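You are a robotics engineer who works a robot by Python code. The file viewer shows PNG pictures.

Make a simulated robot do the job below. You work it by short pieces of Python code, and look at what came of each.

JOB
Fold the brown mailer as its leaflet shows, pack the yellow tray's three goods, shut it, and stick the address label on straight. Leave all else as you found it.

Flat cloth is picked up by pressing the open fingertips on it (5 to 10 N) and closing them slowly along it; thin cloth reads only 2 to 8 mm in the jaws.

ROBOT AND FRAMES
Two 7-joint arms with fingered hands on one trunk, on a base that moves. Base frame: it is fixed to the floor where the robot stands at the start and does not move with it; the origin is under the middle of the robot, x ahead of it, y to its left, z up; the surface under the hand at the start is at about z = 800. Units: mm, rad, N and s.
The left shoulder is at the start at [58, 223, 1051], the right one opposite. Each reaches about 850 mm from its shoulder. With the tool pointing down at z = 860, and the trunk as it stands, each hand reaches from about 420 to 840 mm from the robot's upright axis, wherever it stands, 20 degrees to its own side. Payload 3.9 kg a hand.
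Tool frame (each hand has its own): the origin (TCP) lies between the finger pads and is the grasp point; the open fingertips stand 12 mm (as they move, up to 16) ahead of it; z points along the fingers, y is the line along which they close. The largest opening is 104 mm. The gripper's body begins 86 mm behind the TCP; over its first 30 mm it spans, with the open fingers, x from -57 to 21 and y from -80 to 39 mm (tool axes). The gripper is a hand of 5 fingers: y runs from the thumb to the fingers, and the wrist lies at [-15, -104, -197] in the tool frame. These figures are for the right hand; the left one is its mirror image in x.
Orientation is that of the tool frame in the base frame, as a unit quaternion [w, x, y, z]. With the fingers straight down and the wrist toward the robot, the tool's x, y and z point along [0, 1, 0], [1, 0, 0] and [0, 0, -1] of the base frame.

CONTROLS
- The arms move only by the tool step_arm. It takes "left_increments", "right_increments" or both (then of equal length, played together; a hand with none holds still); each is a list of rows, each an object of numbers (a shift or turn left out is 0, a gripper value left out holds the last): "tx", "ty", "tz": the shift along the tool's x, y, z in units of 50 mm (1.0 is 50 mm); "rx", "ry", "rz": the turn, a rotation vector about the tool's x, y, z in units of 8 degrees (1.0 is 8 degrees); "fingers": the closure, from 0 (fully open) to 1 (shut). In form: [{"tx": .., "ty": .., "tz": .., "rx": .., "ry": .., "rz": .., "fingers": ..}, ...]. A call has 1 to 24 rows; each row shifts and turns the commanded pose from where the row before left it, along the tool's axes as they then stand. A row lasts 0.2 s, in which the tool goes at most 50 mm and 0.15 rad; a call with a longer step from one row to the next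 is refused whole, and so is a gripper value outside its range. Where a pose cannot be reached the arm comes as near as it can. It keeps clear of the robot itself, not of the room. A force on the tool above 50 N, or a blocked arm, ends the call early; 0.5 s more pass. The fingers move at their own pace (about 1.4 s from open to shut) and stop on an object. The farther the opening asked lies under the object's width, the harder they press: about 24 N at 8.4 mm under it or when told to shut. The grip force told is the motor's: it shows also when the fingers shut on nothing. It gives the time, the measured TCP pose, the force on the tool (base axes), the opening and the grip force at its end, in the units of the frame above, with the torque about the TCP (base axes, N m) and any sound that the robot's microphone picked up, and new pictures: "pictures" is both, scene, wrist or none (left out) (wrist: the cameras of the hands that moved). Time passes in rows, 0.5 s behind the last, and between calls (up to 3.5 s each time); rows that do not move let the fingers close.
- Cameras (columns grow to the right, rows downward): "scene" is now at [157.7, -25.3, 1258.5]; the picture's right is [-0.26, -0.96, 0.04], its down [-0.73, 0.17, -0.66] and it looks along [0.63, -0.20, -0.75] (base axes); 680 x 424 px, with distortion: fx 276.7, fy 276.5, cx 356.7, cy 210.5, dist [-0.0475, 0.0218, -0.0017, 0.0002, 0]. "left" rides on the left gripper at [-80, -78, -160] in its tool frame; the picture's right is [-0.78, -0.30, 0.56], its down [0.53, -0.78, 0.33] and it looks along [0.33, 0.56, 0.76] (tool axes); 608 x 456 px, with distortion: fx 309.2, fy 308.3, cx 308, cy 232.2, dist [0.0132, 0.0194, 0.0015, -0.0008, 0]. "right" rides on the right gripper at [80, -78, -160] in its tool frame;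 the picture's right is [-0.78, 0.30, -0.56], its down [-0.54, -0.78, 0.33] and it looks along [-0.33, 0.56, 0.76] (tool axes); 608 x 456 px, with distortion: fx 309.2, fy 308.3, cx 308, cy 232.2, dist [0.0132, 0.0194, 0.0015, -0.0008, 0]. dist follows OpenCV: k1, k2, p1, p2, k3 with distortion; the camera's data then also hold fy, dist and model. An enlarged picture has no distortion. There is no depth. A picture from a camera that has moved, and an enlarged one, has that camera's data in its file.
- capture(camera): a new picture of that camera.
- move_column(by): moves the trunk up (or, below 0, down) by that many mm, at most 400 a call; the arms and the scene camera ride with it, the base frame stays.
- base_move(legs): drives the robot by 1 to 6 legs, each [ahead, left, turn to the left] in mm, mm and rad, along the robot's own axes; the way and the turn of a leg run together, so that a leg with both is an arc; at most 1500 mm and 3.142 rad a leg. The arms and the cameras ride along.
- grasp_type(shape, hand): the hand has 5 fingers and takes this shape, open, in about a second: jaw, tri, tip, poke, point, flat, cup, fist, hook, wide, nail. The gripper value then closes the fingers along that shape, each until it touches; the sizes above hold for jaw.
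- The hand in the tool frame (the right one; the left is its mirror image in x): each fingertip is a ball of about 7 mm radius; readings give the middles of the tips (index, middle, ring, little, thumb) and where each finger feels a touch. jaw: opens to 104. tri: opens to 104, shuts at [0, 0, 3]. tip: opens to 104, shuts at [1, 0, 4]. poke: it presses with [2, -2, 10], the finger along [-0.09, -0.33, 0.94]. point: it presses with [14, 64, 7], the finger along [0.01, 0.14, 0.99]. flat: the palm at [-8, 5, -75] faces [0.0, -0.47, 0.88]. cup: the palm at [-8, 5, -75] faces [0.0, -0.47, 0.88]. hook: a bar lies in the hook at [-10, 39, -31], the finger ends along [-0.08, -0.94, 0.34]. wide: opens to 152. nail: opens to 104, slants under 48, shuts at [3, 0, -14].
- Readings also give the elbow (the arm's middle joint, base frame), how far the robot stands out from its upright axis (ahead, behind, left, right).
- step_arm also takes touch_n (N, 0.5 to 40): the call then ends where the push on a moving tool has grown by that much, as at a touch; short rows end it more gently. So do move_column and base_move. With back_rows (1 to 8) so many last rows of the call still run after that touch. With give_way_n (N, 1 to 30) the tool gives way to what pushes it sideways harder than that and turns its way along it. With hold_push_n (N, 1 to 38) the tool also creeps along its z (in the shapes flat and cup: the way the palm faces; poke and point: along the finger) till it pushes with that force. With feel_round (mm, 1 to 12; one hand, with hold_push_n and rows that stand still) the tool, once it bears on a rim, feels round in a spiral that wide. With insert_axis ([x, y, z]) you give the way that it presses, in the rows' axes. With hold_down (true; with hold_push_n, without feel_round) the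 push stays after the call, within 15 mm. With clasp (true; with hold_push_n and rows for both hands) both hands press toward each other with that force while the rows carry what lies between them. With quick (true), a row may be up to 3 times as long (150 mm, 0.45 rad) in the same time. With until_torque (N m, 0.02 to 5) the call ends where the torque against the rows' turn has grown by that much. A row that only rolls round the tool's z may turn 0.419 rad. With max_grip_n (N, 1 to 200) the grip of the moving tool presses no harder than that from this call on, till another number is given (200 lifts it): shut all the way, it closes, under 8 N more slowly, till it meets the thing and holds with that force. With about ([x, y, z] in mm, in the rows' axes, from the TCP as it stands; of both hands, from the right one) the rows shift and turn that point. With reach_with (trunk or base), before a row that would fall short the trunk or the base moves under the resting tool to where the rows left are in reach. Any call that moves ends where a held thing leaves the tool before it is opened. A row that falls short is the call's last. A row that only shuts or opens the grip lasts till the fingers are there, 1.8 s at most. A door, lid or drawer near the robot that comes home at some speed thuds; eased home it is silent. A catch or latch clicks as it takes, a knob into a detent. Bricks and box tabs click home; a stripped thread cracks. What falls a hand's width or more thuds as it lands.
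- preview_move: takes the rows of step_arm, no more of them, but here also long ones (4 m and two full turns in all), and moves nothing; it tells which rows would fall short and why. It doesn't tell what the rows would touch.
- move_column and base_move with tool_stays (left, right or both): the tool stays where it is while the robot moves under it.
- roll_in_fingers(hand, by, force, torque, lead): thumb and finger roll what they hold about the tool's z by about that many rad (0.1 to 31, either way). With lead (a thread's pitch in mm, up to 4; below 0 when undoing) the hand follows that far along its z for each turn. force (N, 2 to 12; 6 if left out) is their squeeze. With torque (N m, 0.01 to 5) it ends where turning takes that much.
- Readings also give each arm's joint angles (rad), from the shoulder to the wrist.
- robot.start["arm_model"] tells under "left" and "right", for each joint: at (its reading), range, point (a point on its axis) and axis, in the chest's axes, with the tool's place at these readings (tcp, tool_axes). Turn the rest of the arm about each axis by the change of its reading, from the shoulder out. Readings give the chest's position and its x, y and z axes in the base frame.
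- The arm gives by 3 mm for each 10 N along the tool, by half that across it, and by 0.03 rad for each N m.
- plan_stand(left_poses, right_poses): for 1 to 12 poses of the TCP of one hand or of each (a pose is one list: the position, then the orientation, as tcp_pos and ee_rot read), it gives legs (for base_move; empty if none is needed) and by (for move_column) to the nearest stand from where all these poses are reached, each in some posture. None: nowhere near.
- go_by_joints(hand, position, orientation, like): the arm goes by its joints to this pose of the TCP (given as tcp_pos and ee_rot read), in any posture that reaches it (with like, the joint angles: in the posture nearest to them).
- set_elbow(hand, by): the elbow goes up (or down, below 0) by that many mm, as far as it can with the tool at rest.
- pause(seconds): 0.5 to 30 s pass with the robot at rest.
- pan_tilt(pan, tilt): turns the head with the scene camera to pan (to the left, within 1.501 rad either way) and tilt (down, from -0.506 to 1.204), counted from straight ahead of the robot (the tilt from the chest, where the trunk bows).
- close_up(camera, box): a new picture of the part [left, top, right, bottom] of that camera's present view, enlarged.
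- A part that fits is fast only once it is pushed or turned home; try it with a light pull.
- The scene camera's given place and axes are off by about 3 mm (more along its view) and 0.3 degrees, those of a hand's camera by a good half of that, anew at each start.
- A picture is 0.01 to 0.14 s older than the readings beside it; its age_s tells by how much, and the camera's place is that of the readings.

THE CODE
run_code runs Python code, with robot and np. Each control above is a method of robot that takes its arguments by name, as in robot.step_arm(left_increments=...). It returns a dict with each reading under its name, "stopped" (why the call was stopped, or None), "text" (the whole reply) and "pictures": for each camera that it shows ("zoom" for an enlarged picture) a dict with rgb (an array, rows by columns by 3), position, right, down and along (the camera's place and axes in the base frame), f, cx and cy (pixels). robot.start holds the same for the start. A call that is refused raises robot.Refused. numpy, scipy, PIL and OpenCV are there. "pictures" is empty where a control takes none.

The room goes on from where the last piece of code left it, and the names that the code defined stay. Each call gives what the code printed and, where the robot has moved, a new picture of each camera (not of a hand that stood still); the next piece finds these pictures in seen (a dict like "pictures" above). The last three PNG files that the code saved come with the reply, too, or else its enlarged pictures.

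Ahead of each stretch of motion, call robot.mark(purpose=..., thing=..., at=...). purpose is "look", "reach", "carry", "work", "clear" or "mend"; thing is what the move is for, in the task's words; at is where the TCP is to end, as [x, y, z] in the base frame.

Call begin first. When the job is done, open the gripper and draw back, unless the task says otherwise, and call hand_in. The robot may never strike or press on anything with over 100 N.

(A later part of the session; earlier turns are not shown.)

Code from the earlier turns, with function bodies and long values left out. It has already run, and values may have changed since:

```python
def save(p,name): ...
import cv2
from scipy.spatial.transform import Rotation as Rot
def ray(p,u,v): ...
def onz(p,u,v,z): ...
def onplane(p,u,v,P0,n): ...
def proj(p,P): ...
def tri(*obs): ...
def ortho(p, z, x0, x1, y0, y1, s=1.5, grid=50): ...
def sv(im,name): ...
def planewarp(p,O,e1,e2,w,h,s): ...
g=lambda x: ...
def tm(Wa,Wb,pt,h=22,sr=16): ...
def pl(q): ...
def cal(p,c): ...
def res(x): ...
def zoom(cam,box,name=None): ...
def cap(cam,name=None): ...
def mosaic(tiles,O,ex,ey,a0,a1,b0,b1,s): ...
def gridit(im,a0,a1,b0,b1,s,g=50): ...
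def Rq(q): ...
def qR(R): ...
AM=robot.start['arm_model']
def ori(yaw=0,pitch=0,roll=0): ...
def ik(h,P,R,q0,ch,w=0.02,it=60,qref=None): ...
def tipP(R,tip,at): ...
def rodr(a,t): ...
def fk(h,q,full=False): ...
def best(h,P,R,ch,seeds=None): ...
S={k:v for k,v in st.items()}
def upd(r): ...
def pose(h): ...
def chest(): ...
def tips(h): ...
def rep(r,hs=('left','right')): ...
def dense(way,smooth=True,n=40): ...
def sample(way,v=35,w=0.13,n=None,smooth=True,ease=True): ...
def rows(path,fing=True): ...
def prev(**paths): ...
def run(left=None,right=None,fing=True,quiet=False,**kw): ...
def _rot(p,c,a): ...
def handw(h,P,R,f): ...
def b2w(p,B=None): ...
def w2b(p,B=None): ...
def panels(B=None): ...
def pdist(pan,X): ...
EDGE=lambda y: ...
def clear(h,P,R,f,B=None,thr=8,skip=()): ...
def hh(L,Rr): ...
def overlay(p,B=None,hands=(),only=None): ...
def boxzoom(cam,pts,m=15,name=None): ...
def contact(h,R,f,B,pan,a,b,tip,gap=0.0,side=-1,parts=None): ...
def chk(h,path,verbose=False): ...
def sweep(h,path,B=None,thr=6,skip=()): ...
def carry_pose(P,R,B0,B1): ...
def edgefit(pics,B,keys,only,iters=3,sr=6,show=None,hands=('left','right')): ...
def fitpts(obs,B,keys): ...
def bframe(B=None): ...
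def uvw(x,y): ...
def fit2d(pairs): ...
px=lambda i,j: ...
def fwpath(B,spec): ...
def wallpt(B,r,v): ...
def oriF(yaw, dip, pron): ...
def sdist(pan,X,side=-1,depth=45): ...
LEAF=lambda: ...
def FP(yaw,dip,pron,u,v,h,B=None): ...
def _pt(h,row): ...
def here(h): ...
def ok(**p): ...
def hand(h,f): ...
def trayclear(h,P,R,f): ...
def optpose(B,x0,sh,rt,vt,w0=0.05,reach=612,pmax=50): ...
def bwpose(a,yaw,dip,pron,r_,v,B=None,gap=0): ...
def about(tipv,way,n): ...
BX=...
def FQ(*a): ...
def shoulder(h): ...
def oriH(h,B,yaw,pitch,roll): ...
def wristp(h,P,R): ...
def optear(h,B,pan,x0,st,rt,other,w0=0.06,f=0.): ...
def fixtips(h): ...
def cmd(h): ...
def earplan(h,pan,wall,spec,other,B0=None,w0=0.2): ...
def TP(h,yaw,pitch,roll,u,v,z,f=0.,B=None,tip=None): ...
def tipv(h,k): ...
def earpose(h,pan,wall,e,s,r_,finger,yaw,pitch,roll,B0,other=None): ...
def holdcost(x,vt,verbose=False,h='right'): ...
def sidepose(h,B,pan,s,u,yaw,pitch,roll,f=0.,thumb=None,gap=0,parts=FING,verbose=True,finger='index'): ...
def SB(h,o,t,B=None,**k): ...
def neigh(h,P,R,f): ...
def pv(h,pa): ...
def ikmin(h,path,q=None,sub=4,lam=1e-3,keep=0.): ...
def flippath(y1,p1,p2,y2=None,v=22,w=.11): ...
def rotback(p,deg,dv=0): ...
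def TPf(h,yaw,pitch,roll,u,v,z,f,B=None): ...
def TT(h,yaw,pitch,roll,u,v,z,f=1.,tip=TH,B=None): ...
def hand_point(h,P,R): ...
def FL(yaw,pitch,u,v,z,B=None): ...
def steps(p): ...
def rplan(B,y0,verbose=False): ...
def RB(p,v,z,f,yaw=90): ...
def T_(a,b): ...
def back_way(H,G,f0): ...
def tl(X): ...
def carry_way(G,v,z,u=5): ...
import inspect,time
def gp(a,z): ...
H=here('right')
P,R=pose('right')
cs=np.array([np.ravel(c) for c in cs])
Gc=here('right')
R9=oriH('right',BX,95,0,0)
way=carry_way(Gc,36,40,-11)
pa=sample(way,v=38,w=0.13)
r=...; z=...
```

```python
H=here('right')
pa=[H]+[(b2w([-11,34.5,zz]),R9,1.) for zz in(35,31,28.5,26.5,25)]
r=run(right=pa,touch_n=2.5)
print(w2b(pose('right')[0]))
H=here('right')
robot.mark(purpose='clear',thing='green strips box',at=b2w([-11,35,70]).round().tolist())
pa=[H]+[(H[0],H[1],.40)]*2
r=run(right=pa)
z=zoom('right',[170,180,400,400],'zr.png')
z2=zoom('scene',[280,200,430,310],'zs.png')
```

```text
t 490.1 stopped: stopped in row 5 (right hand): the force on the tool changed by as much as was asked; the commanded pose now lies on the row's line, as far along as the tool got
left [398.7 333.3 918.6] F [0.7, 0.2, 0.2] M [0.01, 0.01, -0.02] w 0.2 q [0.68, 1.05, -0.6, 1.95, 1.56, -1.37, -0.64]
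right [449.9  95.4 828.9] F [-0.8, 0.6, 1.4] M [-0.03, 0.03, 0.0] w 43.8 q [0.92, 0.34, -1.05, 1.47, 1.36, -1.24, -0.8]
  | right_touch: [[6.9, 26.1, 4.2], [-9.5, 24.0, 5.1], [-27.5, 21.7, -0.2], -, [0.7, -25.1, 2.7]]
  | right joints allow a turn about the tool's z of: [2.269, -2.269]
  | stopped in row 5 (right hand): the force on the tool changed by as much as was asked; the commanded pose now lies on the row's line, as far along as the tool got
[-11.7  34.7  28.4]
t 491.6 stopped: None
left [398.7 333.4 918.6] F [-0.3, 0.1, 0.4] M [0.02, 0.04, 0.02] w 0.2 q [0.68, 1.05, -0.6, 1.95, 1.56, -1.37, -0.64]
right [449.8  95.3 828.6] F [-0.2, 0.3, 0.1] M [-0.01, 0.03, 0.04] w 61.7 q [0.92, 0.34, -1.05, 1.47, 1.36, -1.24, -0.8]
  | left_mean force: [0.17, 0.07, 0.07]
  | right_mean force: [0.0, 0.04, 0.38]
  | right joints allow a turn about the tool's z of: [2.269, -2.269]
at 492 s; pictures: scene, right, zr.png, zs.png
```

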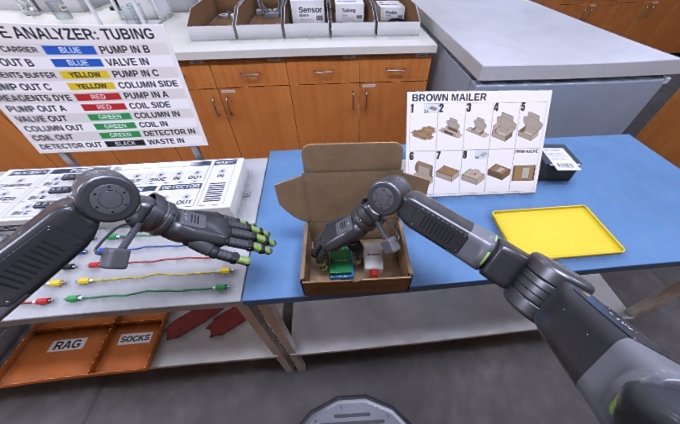

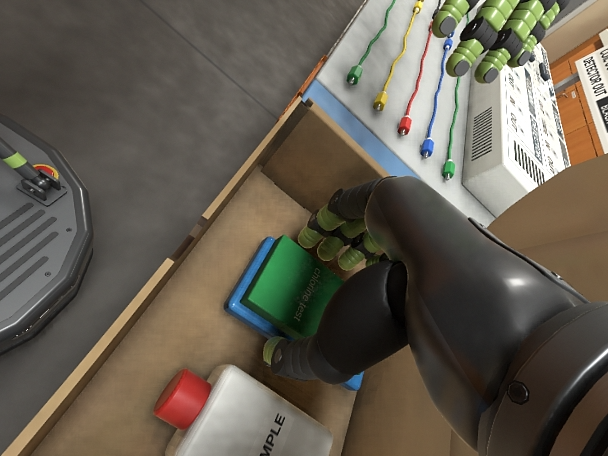

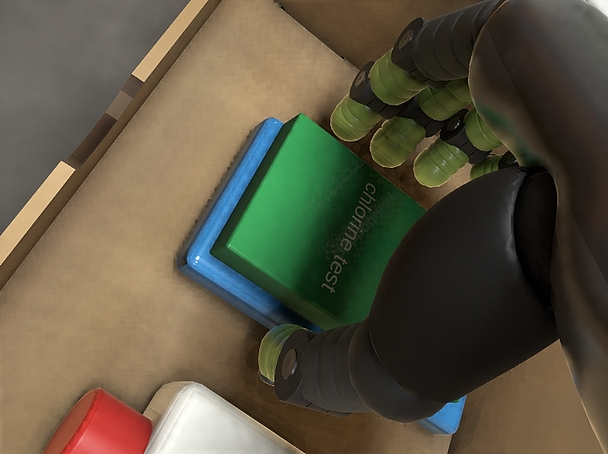

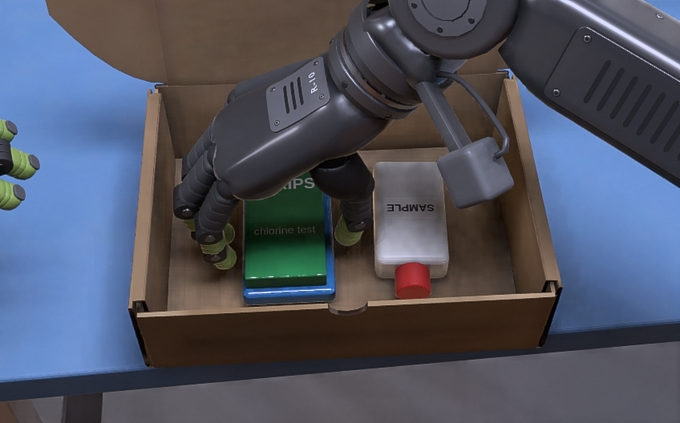

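```python
z=zoom('scene',[255,130,445,305])
sv(overlay(z,BX,only=['lid','tuck','dl','dr','front','sl','sr']),'ov.png')
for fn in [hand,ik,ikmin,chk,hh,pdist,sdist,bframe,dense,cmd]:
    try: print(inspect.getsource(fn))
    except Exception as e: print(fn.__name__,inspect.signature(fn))
import matplotlib
```

```text
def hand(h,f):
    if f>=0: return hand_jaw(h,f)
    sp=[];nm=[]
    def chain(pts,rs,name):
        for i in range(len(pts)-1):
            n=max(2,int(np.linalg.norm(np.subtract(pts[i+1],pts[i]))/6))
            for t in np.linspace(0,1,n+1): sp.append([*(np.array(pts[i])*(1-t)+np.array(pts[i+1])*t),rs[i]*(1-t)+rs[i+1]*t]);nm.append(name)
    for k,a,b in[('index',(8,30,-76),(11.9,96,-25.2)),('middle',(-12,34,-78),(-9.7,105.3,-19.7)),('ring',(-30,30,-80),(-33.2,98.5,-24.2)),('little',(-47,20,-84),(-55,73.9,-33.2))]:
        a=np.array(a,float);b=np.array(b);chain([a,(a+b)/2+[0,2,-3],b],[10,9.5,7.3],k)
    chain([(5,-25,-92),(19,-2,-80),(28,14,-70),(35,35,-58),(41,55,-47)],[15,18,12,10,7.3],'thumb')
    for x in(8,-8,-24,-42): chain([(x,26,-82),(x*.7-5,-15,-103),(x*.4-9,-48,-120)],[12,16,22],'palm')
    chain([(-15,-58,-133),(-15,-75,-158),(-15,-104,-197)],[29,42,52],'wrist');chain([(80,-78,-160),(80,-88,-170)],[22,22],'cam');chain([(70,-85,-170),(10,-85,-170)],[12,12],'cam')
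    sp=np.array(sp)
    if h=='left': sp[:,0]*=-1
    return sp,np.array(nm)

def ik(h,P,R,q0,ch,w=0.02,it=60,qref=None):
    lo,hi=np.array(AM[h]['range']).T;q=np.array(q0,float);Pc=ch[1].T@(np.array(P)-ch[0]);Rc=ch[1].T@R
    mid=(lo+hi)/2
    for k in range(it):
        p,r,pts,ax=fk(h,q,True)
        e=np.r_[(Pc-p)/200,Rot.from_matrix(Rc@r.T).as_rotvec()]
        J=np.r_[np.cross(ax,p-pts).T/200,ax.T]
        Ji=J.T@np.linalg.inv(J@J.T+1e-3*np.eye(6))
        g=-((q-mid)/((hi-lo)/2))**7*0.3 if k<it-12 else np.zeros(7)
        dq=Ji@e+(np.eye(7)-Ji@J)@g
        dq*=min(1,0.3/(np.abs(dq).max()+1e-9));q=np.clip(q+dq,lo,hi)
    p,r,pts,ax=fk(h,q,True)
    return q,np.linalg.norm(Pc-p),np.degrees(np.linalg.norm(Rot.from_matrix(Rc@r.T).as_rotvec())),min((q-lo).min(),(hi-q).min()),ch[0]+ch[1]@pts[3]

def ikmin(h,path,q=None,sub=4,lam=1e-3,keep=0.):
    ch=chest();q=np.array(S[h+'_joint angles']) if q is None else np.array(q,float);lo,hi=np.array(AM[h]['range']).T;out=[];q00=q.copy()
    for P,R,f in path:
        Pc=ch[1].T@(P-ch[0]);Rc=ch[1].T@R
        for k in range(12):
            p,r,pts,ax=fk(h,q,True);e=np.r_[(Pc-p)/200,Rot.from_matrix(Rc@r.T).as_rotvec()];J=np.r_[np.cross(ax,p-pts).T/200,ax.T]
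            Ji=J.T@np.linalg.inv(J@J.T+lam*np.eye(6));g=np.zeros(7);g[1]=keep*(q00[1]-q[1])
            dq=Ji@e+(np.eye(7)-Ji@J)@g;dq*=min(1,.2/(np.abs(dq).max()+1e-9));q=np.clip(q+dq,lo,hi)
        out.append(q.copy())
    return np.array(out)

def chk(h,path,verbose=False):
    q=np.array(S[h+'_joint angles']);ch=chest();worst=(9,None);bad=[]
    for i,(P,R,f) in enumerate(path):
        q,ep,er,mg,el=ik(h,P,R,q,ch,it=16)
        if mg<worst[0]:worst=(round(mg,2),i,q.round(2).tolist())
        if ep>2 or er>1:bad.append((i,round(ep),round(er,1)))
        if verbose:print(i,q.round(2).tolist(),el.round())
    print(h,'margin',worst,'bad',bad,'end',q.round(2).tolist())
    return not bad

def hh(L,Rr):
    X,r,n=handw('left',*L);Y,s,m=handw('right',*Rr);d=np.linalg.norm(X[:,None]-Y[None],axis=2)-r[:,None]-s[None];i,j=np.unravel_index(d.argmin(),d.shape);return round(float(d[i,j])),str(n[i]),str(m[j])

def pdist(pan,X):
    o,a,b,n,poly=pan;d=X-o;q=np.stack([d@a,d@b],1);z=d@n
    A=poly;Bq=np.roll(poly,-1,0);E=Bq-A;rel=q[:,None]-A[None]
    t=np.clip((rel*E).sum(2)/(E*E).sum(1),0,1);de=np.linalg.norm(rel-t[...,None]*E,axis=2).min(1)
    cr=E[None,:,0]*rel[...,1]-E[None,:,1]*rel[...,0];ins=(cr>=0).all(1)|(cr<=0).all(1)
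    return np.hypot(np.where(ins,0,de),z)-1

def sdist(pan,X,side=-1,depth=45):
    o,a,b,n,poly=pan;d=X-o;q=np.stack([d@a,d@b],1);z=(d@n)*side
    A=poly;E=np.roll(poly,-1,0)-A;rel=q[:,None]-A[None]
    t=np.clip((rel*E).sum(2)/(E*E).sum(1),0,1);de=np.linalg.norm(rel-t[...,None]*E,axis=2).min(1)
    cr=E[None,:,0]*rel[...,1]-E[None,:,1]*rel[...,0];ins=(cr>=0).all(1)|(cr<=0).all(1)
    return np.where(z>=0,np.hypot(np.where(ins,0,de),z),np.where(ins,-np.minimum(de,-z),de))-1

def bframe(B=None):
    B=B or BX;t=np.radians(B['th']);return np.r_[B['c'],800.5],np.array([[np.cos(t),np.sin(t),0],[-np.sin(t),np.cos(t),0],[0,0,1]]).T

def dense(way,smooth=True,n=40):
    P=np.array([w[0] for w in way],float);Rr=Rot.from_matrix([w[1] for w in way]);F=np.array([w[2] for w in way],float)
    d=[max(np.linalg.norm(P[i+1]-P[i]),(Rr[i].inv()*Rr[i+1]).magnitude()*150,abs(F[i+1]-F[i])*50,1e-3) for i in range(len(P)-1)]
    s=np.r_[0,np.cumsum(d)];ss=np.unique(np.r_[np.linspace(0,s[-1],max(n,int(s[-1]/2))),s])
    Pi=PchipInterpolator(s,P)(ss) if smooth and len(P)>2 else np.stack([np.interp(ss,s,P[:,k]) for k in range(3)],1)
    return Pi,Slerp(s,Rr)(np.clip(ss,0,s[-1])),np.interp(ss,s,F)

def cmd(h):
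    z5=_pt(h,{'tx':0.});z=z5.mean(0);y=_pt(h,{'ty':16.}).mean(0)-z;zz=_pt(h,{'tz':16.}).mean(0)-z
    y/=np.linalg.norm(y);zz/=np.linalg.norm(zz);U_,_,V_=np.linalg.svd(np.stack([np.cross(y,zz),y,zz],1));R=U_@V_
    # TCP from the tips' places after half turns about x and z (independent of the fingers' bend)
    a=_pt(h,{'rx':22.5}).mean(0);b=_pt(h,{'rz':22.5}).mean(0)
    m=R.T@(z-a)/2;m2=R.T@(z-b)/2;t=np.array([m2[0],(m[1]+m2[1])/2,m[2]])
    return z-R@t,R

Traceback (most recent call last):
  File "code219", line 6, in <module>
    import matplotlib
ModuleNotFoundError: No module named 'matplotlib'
at 492 s; pictures: ov.png
```

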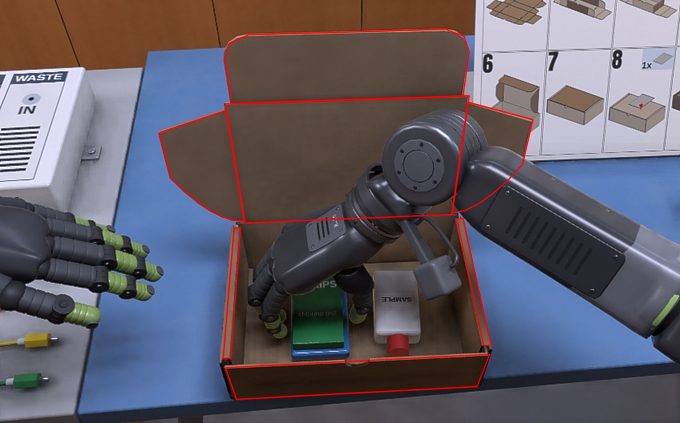

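```python
def side(items,name,ax=(0,2),sc=1.3,org=(-260,-10),size=(420,420)):
    ims=[]
    for B,hs in items:
        im=np.full((int(size[1]*sc),int(size[0]*sc),3),255,np.uint8)
        def px(X):
            q=np.atleast_2d(w2b(X,B));return np.stack([(q[:,ax[0]]-org[0])*sc,im.shape[0]-(q[:,ax[1]]-org[1])*sc],1)
        for h,p in hs:
            X,r,nm=handw(h,*p)
            for u,rr,n in zip(px(X),r,nm): cv2.circle(im,(int(u[0]),int(u[1])),int(rr*sc),{'thumb':(0,150,0),'cam':(200,200,200),'wrist':(170,170,170),'palm':(150,150,220)}.get(n,(0,0,255) if h=='right' else (0,160,200)),1)
        for k,(o,a,b,n,poly) in panels(B).items():
            cv2.polylines(im,[np.round(px(o+poly[:,:1]*a+poly[:,1:]*b)).astype(np.int32)],True,(200,0,0),1,cv2.LINE_AA)
        ims.append(im)
    k=min(3,len(ims))
    while len(ims)%k: ims.append(np.full_like(ims[0],255))
    sv(np.vstack([np.hstack(ims[i:i+k]) for i in range(0,len(ims),k)]),name)
def Bm(B=None,**k): d=dict(B or BX);d.update(k);return d
def onp(B,k,a,b,s=0):
    O,ea,eb,n,_=panels(B)[k];return O+ea*a+eb*b+n*s
pn=panels(BX)['tuck'];print(w2b(pn[0]),pn[1:4])
def tuckpose(dt,p,f,o=49,v=-20,lid=None,yaw=0):
    B=Bm(tuck=dt) if lid is None else Bm(tuck=dt,lid=lid)
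    R=ori(BX['th']+yaw,p,0);X=onp(B,'tuck',o,v)
    return (X-R@np.array([0,0,3.5]),R,f),B
its=[]
for dt,p,f in[(0,25,.55),(10,25,.95),(35,42,.95),(70,65,.95),(105,85,.95),(60,85,.3)]:
    ps,B=tuckpose(dt if f>.4 else 105,p,f);B['tuck']=dt;its.append((B,[('right',ps)]));print(dt,p,clear('right',*ps,B,8),ik('right',ps[0],ps[1],S['right_joint angles'],chest())[:4])
side(its,'side.png',sc=1.0,size=(420,460))
print(AM['right']['range'])
```

```text
[ 90.6   0.  223.6] (array([0.1, 0. , 1. ]), array([-0.,  1.,  0.]), array([-1. , -0. ,  0.1]))
0 25 {} (array([ 1.2,  0.4, -1. ,  1.9,  0.3, -1.7,  1.1]), np.float64(3.090656714865012e-13), np.float64(1.3096342789173953e-14), np.float64(0.3410170923702549))
10 25 {'tuck': (-5.2, 'little')} (array([ 1.2,  0.4, -1.1,  2. ,  0.3, -1.7,  1.1]), np.float64(5.123796534383003e-14), np.float64(8.99952610847205e-15), np.float64(0.3218764667640841))
35 42 {'tuck': (-3.0, 'little')} (array([ 0.6,  0.1, -0.7,  2.2, -0.4, -1.5,  0.6]), np.float64(2.2914314707516465e-13), np.float64(2.1385912088819353e-14), np.float64(0.3624369087587187))
70 65 {'tuck': (-0.1, 'little')} (array([ 0.2,  0.1, -0.7,  2.1, -1. , -0.9,  0.9]), np.float64(1.4228607195221903e-13), np.float64(1.691207740528538e-14), np.float64(0.3822057289831937))
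105 85 {'tuck': (1.1, 'middle')} (array([-0. , -0.1, -0.5,  1.9,  0.7,  0.5, -1. ]), np.float64(1.6140428288623166e-13), np.float64(1.537456242291142e-14), np.float64(0.2915660811629549))
60 85 {'tuck': (-8.0, 'index')} (array([-0. , -0.1, -0.5,  1.9,  0.7,  0.5, -1. ]), np.float64(1.6140428288623166e-13), np.float64(1.537456242291142e-14), np.float64(0.2915660811629549))
[[-1.15192, 2.96706], [-0.40143, 2.56563], [-2.56563, 2.56563], [0.03491, 2.51327], [-2.86234, 2.86234], [-2.00713, 2.00713], [-3.00197, 3.00197]]
at 492 s; pictures: side.png
```

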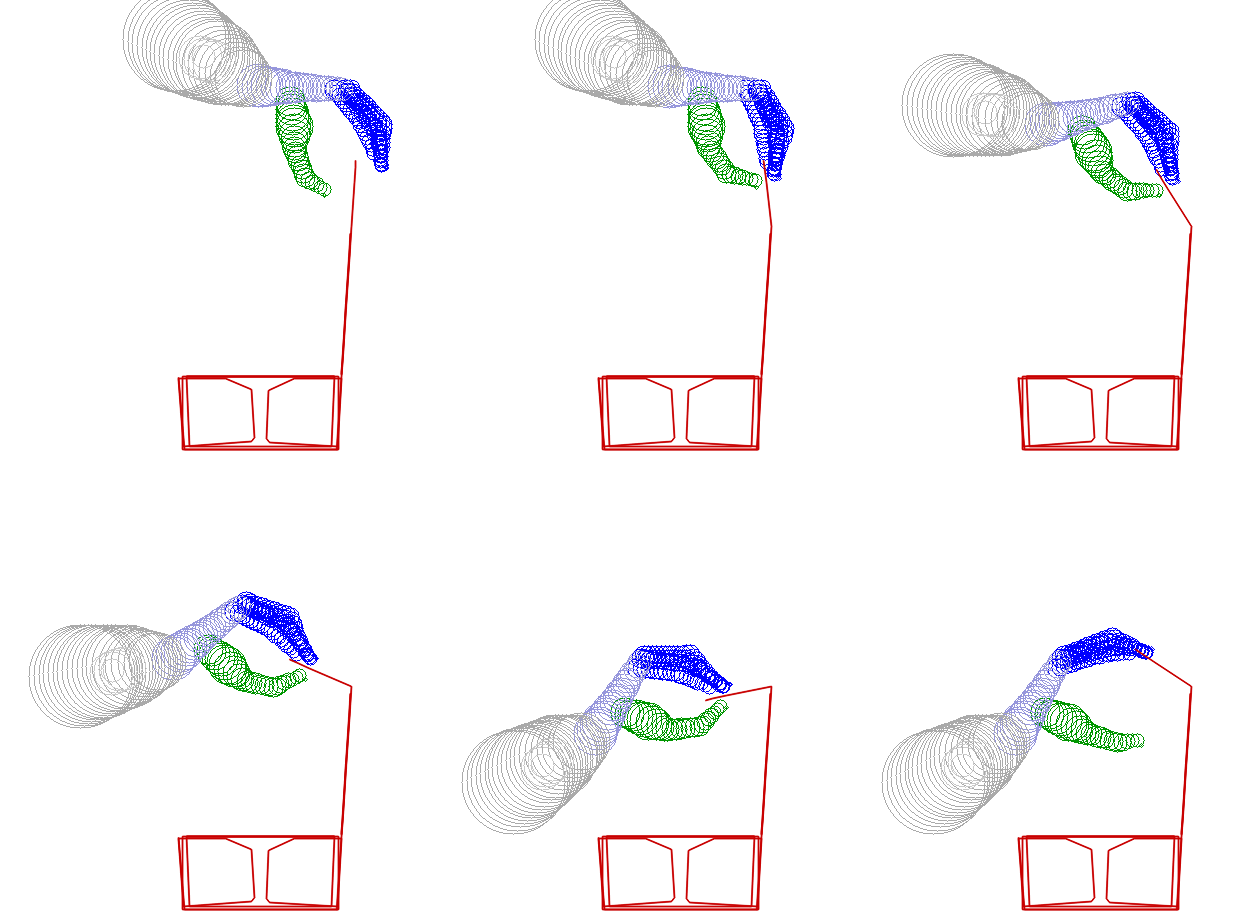

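```python
H=here('right');p0=w2b(H[0]);YW=8
C,_=tuckpose(0,25,.45,o=47,yaw=YW)
way=[H,(b2w([p0[0],p0[1],72]),R9,.4),(b2w([-18,25,125]),oriH('right',BX,85,3,0),.4),(b2w([-5,-5,225]),oriH('right',BX,40,15,0),.42),(b2w([42,-20,293]),oriH('right',BX,12,24,0),.45),(b2w([80,-20,297]),C[1],.45),(b2w([90,-20,286]),C[1],.45),C]
pa1=sample(way,v=36,w=.13);print(len(pa1),w2b(C[0]));sweep('right',pa1,BX,14)
print(min(hh((*here('left')[:2],-1),p) for p in pa1))
print(pv('right',pa1)[:400])
bend=[tuckpose(dt,p,1.,o=47,yaw=YW)[0] for dt,p in[(6,25),(14,28),(24,33),(35,39),(46,45),(57,51),(68,57),(79,63),(90,69),(98,73)]]
q=ikmin('right',pa1+bend);print(q[::2].round(2))
print(pv('right',[pa1[0],pa1[5],pa1[9]]+[pa1[-1]]+bend)[:400])
```

```text
17 [ 92.2 -20.2 273.6]
right near {'il': (12.2, 'middle', 0), 'sl': (12.4, 'middle', 1), 'tuck': (8.4, 'middle', 14)}
(72, 'middle', 'middle')
every row is in reach
right fingertips at the last pose, as now bent (base frame): [[589.0, 52.0, 1087.0], [591.0, 35.0, 1087.0], [592.0, 18.0, 1090.0], [591.0, 4.0, 1102.0], [520.0, 36.0, 1055.0]]
[[ 0.9  0.3 -1.1  1.5  1.4 -1.2 -0.8]
 [ 1.   0.4 -1.   1.6  1.4 -1.3 -0.7]
 [ 1.   0.5 -0.9  1.8  1.3 -1.3 -0.4]
 [ 1.   0.5 -0.9  1.9  1.1 -1.2 -0. ]
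 [ 1.   0.6 -0.8  2.1  0.9 -1.3  0.3]
 [ 1.   0.5 -0.8  2.2  0.8 -1.4  0.6]
 [ 1.1  0.5 -0.8  2.2  0.6 -1.6  0.8]
 [ 1.1  0.4 -0.9  2.1  0.4 -1.7  0.9]
 [ 1.1  0.4 -0.9  2.   0.3 -1.6  0.9]
 [ 1.1  0.4 -0.9  2.   0.2 -1.6  0.9]
 [ 1.   0.5 -1.   2.2 -0.  -1.5  1. ]
 [ 0.8  0.5 -1.1  2.2 -0.4 -1.3  1.1]
 [ 0.7  0.5 -1.2  2.2 -0.8 -1.2  1.3]
 [ 0.6  0.5 -1.2  2.1 -1.1 -1.1  1.6]]
every row is in reach
right fingertips at the last pose, as now bent (base frame): [[516.0, 49.0, 1057.0], [519.0, 32.0, 1057.0], [518.0, 14.0, 1058.0], [509.0, -1.0, 1064.0], [494.0, 39.0, 984.0]]
at 492 s; pictures: scene
```

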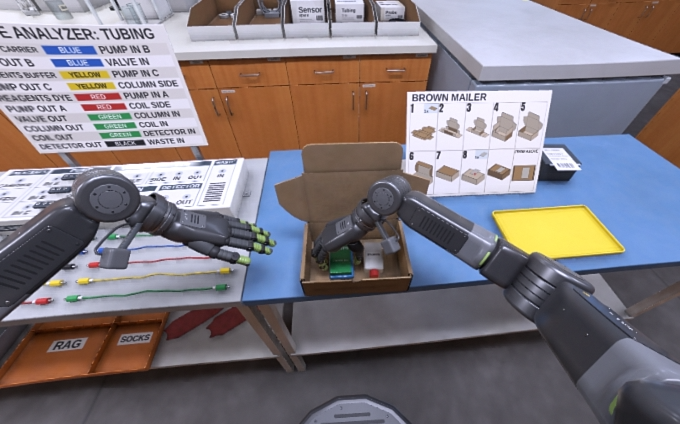

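```python
YW=0
C,_=tuckpose(0,25,.45,o=47,yaw=YW)
way=[H,(b2w([p0[0],p0[1],72]),R9,.4),(b2w([-18,25,125]),oriH('right',BX,85,3,0),.4),(b2w([-5,-5,225]),oriH('right',BX,40,15,0),.42),(b2w([42,-20,296]),oriH('right',BX,8,24,0),.45),(b2w([80,-20,301]),C[1],.45),(b2w([90,-20,289]),C[1],.45),C]
pa1=sample(way,v=34,w=.125);print(len(pa1));sweep('right',pa1,BX,14)
if ok(right=pa1):
    robot.mark(purpose='reach',thing="mailer's tuck flap",at=C[0].round().tolist())
    r=run(right=pa1)
    print(w2b(pose('right')[0]),w2b(tips('right')))
    z=zoom('right',[170,160,430,400],'zr.png')
    sv(overlay(z,BX,only=['lid','tuck']),'zr.png')
```

```text
19
right near {'il': (12.2, 'middle', 0), 'sl': (12.3, 'middle', 1), 'tuck': (13.1, 'middle', 16)}
t 495.7 stopped: None
left [398.5 333.  918.9] F [0.1, 0.3, 0.5] M [0.05, 0.01, -0.01] w 0.2 q [0.68, 1.05, -0.6, 1.95, 1.56, -1.37, -0.64]
right [ 554.    42.  1075.8] F [-0.2, 0.2, 0.4] M [-0.03, 0.02, 0.03] w 57.8 q [1.12, 0.31, -0.94, 1.95, 0.19, -1.69, 0.98]
  | right joints allow a turn about the tool's z of: [0.524, -4.014]
[ 92.  -19.4 275.3] [[126.3 -13.1 286.5]
 [126.3 -30.3 287.4]
 [125.9 -46.9 290.5]
 [122.  -61.  302.8]
 [ 59.6 -20.6 256.5]]
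at 496 s; pictures: scene, right, zr.png
```

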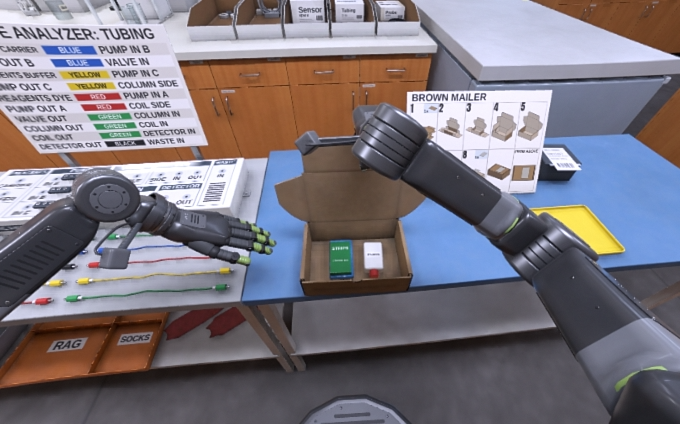

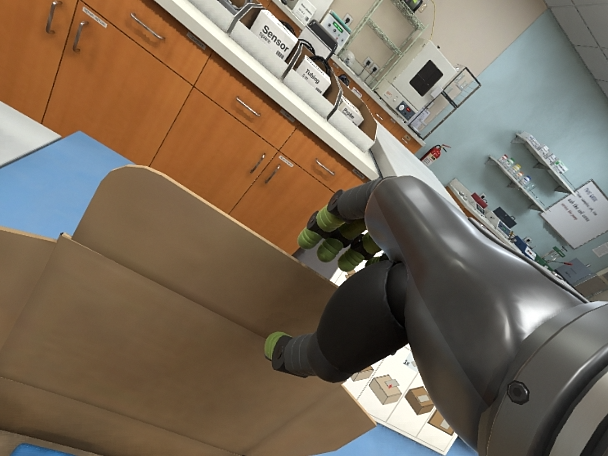

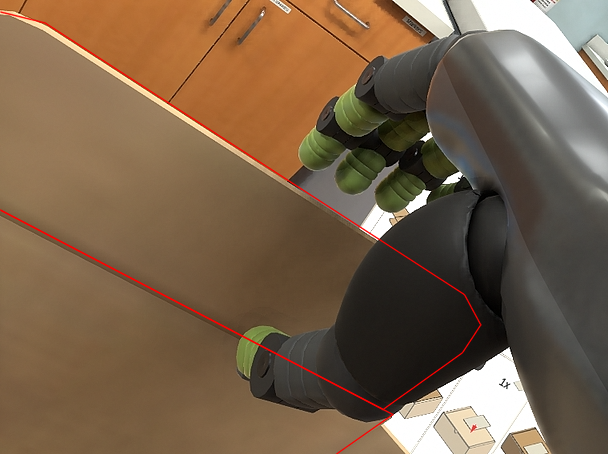

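```python
robot.mark(purpose='work',thing="mailer's tuck flap",at=tuckpose(98,73,1.,o=46)[0][0].round().tolist())
H=here('right')
c1=tuckpose(4,25,1.,o=46)[0]
r=run(right=[H,(H[0],H[1],.7),c1,c1],max_grip_n=14)
print(r.get('right_touch'))
if r['right_grip_width']<12:
    bend=[c1]+[tuckpose(dt,p,1.,o=46)[0] for dt,p in[(9,27),(16,29.5),(24,33),(32,37),(40,41.5),(48,46),(55,50)]]
    r=run(right=bend)
z=cap('right');sv(overlay(z,Bm(tuck=55),only=['lid','tuck']),'zr.png')
z2=zoom('scene',[255,110,445,305]);sv(overlay(z2,Bm(tuck=55),only=['lid','tuck','dl','dr','front','sl','sr']),'ov.png')
```

```text
t 497.7 stopped: None
left [398.7 333.3 918.6] F [-0.1, 0.0, -1.0] M [-0.01, -0.04, 0.02] w 0.2 q [0.68, 1.05, -0.6, 1.95, 1.56, -1.37, -0.64]
right [ 550.8   41.9 1072. ] F [1.3, 0.6, 0.0] M [0.03, 0.02, -0.04] w 12.4 q [1.11, 0.3, -0.94, 1.96, 0.18, -1.71, 0.98]
  | right joints allow a turn about the tool's z of: [0.524, -4.014]
None
at 498 s; pictures: scene, right, zr.png, ov.png
```

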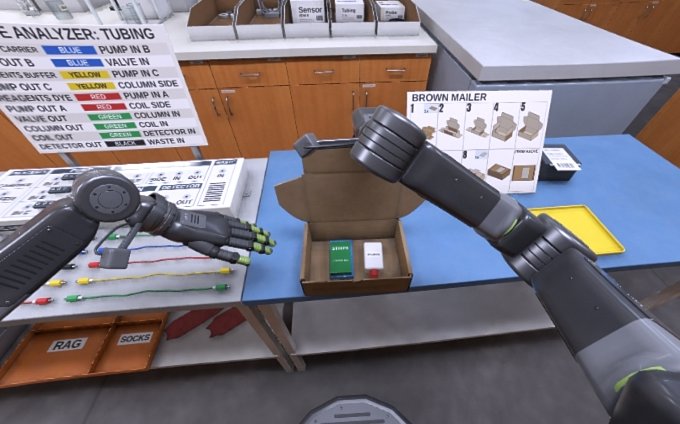

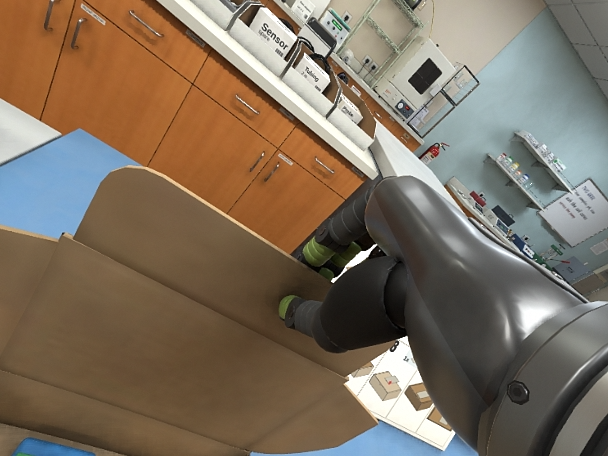

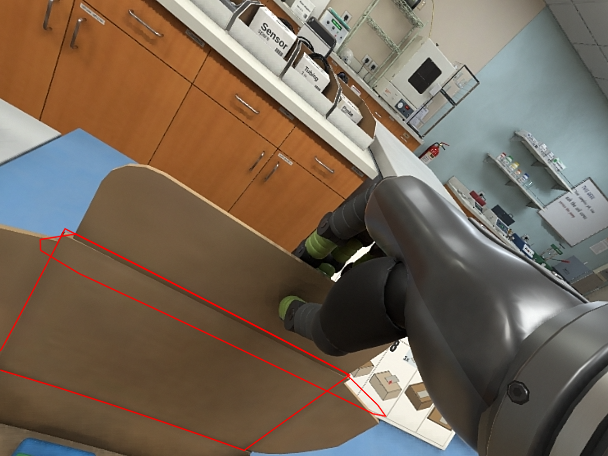

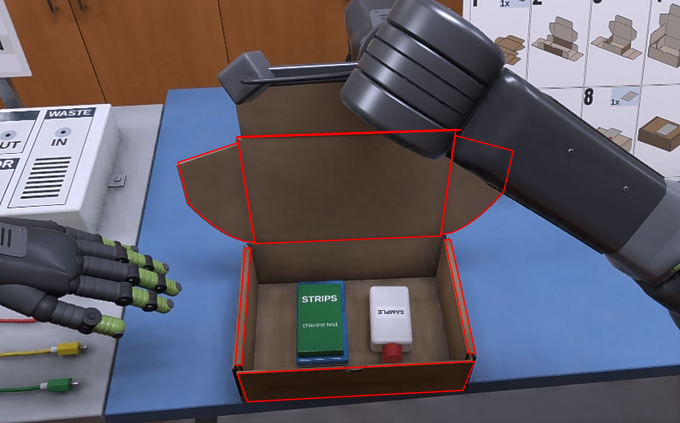

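```python
r=upd(robot.pause(seconds=0.6));rep(r);print(r['right_finger_force'],r['right_fingertips'])
z=zoom('right',[230,200,400,360],'zr.png')
```

```text
t 498.6 stopped: None
left [398.4 333.5 918.6] F [0.2, 0.9, -1.1] M [0.02, 0.0, -0.01] w 0.2 q [0.68, 1.05, -0.61, 1.95, 1.56, -1.37, -0.64]
right [ 550.2   42.  1074.2] F [-0.2, 0.2, 0.7] M [0.03, 0.27, -0.06] w 0.0 q [1.12, 0.3, -0.94, 1.96, 0.18, -1.71, 0.98]
  | left_mean force: [0.05, 0.18, -0.17]
  | right_mean force: [-0.02, 0.29, 1.57]
  | right_touch: [[7.0, 0.7, -16.6], -, [-27.1, -1.5, -2.7], -, [0.1, -9.2, 5.4]]
13.9 [[6.5, 1.5, 4.3], [-11.3, 4.3, 1.8], [-26.7, 3.1, -0.3], [-42.5, 11.9, -12.8], [-0.4, -13.0, 3.1]]
at 499 s; pictures: scene, right, zr.png
```

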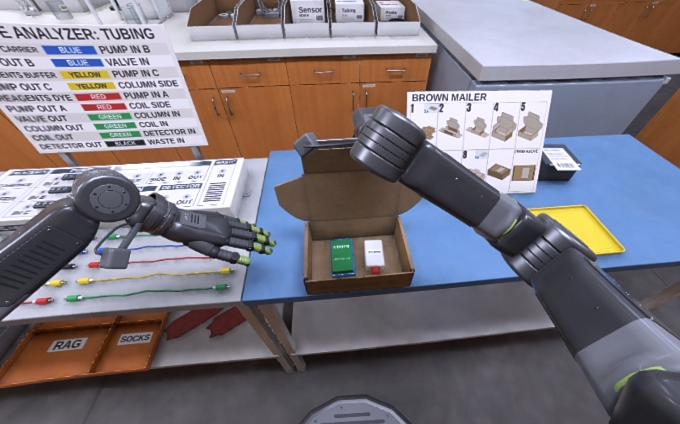

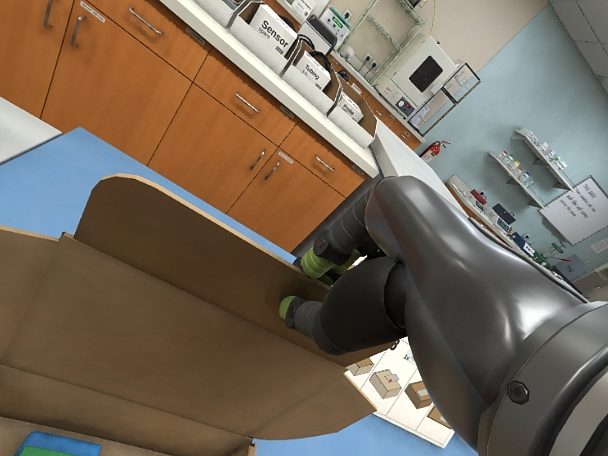

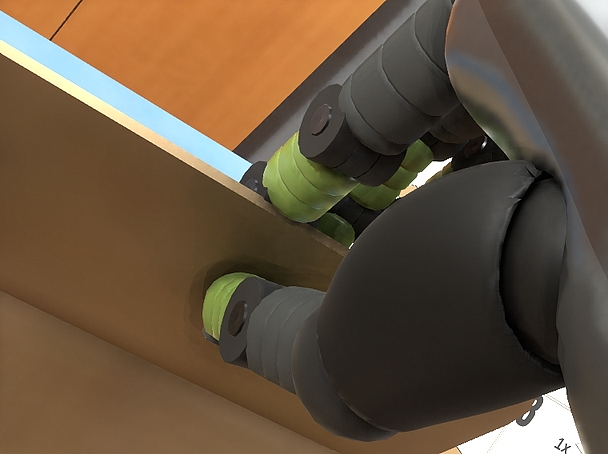

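```python
z2=zoom('scene',[262,160,438,305],'zs.png');zr=cap('right','zr.png')
sv(overlay(z2,Bm(tuck=25),only=['lid','tuck','dl','dr','front','sl','sr']),'ov.png')
```

```text
at 499 s; pictures: zs.png, zr.png, ov.png
```

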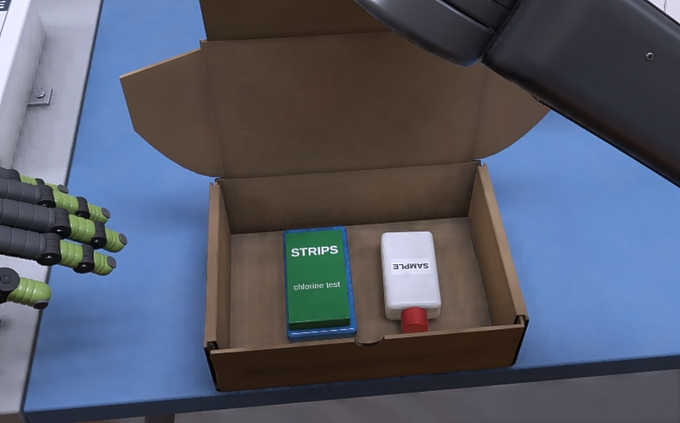

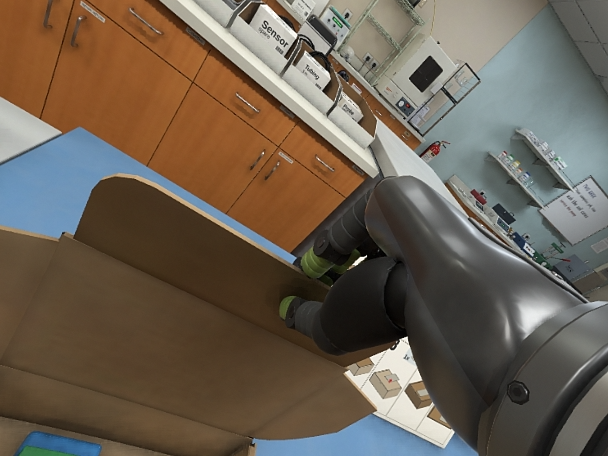

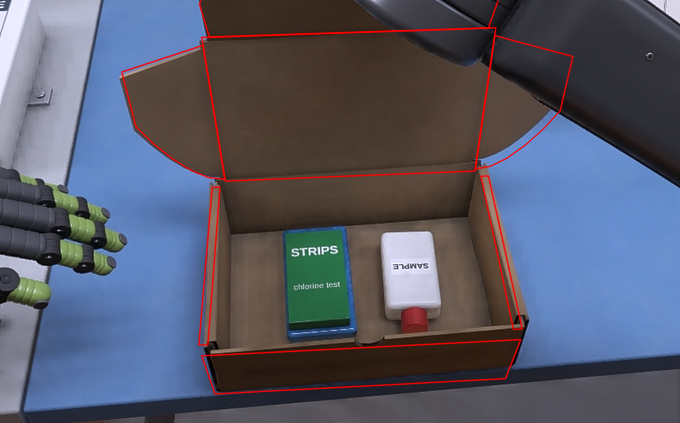

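```python
obs=[(z2,'front',72.5,-115.5,0,209,351),(z2,'front',72.5,115.5,0,524,324),(z2,'front',0,-115.5,-1.3,217,389),(z2,'front',0,115.5,-1.3,514,364),
(z2,'lid',150,107.5,0,201,41),(z2,'dl',63,-121,0,120,78),(z2,'dl',63,-66,0,134,130),(z2,'back',73,115.5,0,215,180),(z2,'back',73,-115.5,0,481,161),
(zr,'lid',150,107.5,0,62,234),(zr,'dr',63,121,0,378,411),(zr,'tuck',67,80,0,137,176),(zr,'tuck',60,96,0,103,178)]
B2=fitpts(obs,Bm(tuck=25),['x','y','th','front','back','lid','tuck'])
sv(overlay(z2,B2,only=['lid','tuck','dl','dr','front','sl','sr','back']),'ov.png');sv(overlay(zr,B2,only=['lid','tuck','dl','dr']),'zr.png')
O,ea,eb,n,_=panels(B2)['tuck'];T=tips('right');print(np.stack([(T-O)@ea,(T-O)@eb,(T-O)@n],1),w2b(O,B2))
```

```text
{'x': np.float64(470.3), 'y': np.float64(58.8), 'th': np.float64(2.4), 'front': np.float64(85.1), 'back': np.float64(88.9), 'lid': np.float64(0.4), 'tuck': np.float64(11.3)} res mm [-0.3 -0.5 -0.3  0.5  3.   0.3 -4.8  0.9 -1.   0.8 -0.7 -0.4 -0.1 -0.3 -0.3 -0.2  0.1  0.8 -2.6 -0.6 -1.4 -1.3  4.5  5.8  1.4 -0.2]
[[ 45.1 -13.8 -11.5]
 [ 48.4 -31.6 -13. ]
 [ 50.3 -46.9 -10.7]
 [ 64.8 -62.7 -15.6]
 [ 42.8 -20.2   3.1]] [ 79.6   0.  224. ]
at 499 s; pictures: ov.png, zr.png
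```

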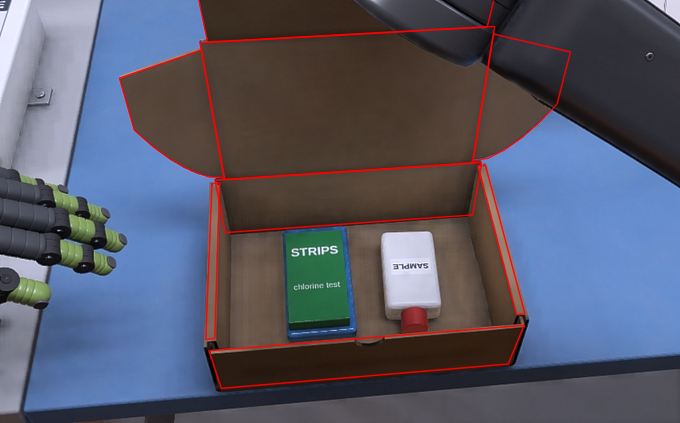

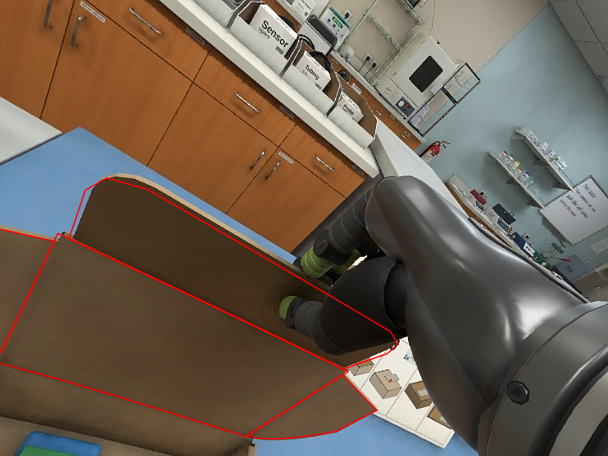

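```python
BX=B2
H0=here('right');Ot,_,ebt,_,_=panels(BX)['tuck']
def arcT(dt,p):
    Ra=Rot.from_rotvec(-ebt*np.radians(dt-11)).as_matrix();Rb=Rot.from_rotvec(-ebt*np.radians(p-25)).as_matrix()
    t=np.array([0,-4,3.]);X=H0[0]+H0[1]@t;X=Ot+Ra@(X-Ot);R=Rb@H0[1]
    return (X-R@t,R,1.)
bend=[H0]+[arcT(dt,p) for dt,p in[(15,27),(23,31),(31,35.5),(39,40),(47,44.5),(55,49)]]
print([w2b(b[0]).round().tolist() for b in bend])
r=run(right=bend)
zr=cap('right');sv(overlay(zr,Bm(tuck=55),only=['lid','tuck','dl','dr']),'zr.png')
z2=zoom('scene',[255,110,445,305]);sv(overlay(z2,Bm(tuck=55),only=['lid','tuck','dl','dr','front','sl','sr']),'ov.png')
```

```text
[[80.0, -20.0, 273.0], [77.0, -20.0, 273.0], [70.0, -20.0, 272.0], [64.0, -20.0, 270.0], [58.0, -20.0, 267.0], [53.0, -20.0, 264.0], [48.0, -20.0, 259.0]]
t 500.4 stopped: None
left [398.1 333.  919.7] F [-0.6, -0.3, 0.1] M [-0.02, -0.03, -0.03] w 0.2 q [0.68, 1.05, -0.61, 1.95, 1.56, -1.37, -0.64]
right [ 518.5   40.8 1064.1] F [-1.4, -1.1, 5.3] M [0.0, 0.16, 0.03] w 0.0 q [0.95, 0.42, -1.17, 2.18, -0.38, -1.56, 1.19]
  | right_touch: [[6.1, -0.6, -14.2], [-11.3, -1.7, -0.5], [-27.4, -1.3, -1.1], [-42.9, 3.3, -13.7], [0.2, -6.7, 4.3]]
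  | right joints allow a turn about the tool's z of: [1.222, -5.411]
at 501 s; pictures: scene, right, zr.png, ov.png
```

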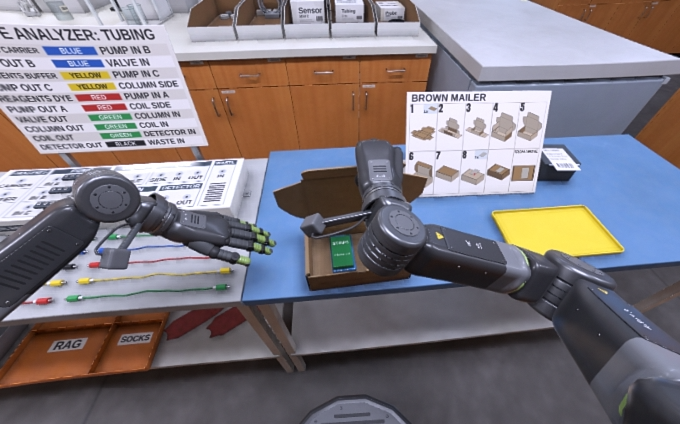

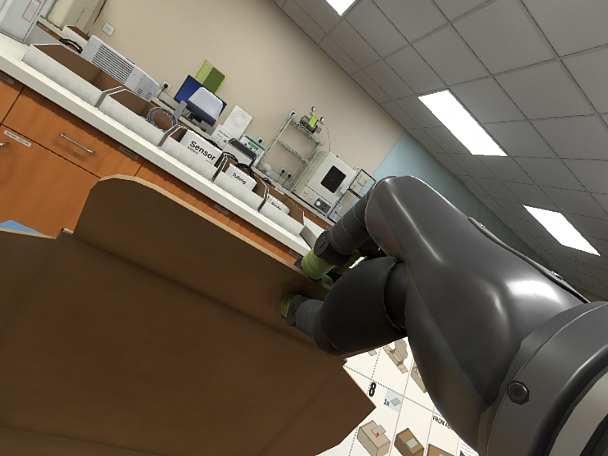

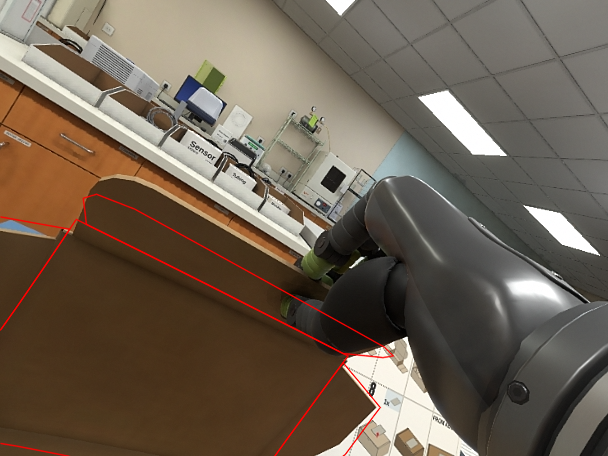

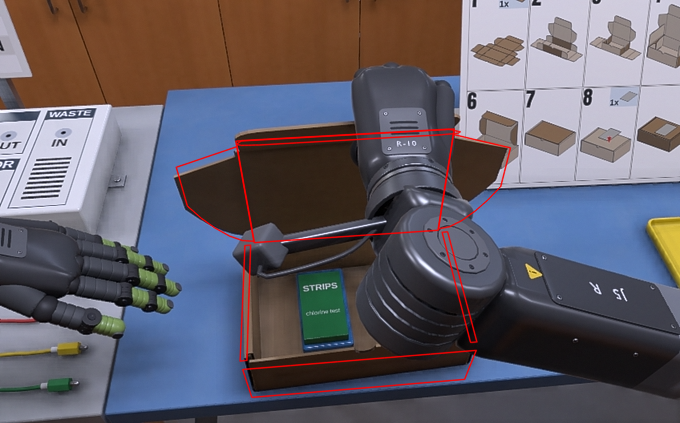

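```python
z2=zoom('scene',[262,160,438,305],'zs.png');zr=cap('right')
z3=zoom('right',[0,150,240,330],'zr.png')
```

```text
at 501 s; pictures: zs.png, zr.png
```

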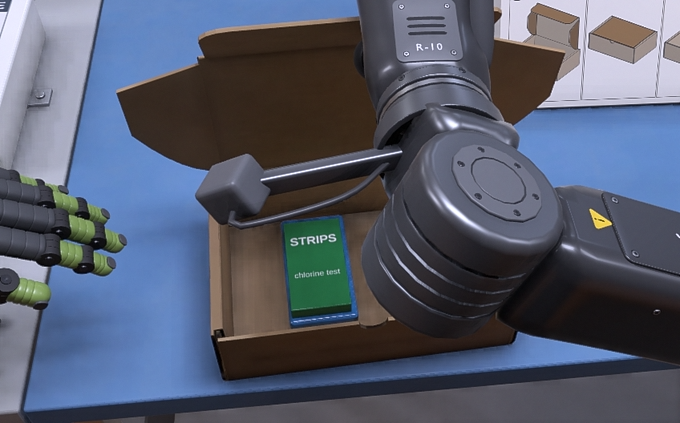

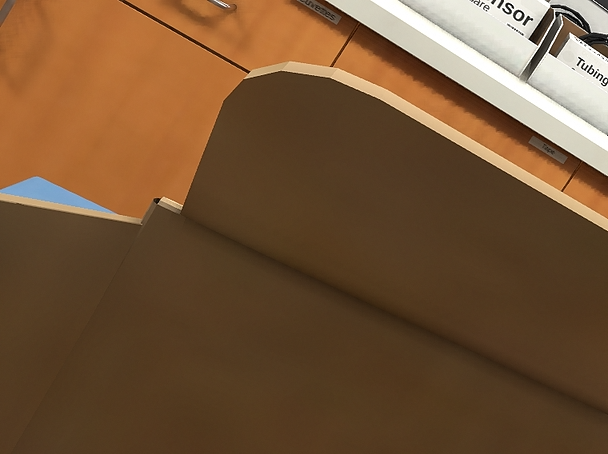

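```python
obs=[(z2,'front',72.5,-115.5,0,214,337),(z2,'front',0,-117,-1.3,224,379),(z2,'front',0,117,-1.3,514,344),
(z2,'lid',150,107.5,0,197,58),(z2,'dl',63,-121,0,116,92),(z2,'dl',63,-66,0,131,134),(z2,'dr',63,121,0,563,54),(z2,'dr',63,66,0,551,95),
(z3,'lid',150,107.5,0,156,199),(zr,'dr',63,121,0,376,405)]
B2=fitpts(obs,Bm(tuck=35),['x','y','th','back','lid'])
# tuck angle from its long top edge in the hand picture
def tk(a):
    B=Bm(B2,tuck=a);uv=proj(z3,np.array([onp(B,'tuck',67,b) for b in np.linspace(0,70,15)]));return np.interp(500,uv[::-1,0],uv[::-1,1])-164
a=min(np.arange(20,70,.5),key=lambda a:abs(tk(a)));print(a);B2['tuck']=a
sv(overlay(z2,B2,only=['lid','tuck','dl','dr','front','sl','sr','back']),'ov.png');sv(overlay(zr,B2,only=['lid','tuck','dl','dr']),'zr.png')
O,ea,eb,n,_=panels(B2)['tuck'];T=tips('right');print(np.stack([(T-O)@ea,(T-O)@eb,(T-O)@n],1),w2b(O,B2),here('right')[0],pose('right')[0])
```

```text
{'x': np.float64(483.8), 'y': np.float64(57.8), 'th': np.float64(4.8), 'back': np.float64(87.3), 'lid': np.float64(11.9)} res mm [ 1.3  1.4  0.9 -0.1 -3.6 -0.2  0.4  0.2  0.1 -0.6  0.7 -0.2  2.2 -1.8 -1.  -0.1 -1.3 -0.8  0.6  0.8]
27.5
[[ 44.  -14.4  -8.9]
 [ 46.6 -31.4  -8.2]
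 [ 49.1 -47.6  -9.4]
 [ 61.8 -62.7  -9.5]
 [ 41.9 -19.2   4.5]] [ 56.2  -0.  222. ] [ 518.6   40.  1060. ] [ 518.5   40.8 1064.1]
at 501 s; pictures: scene, ov.png, zr.png
```

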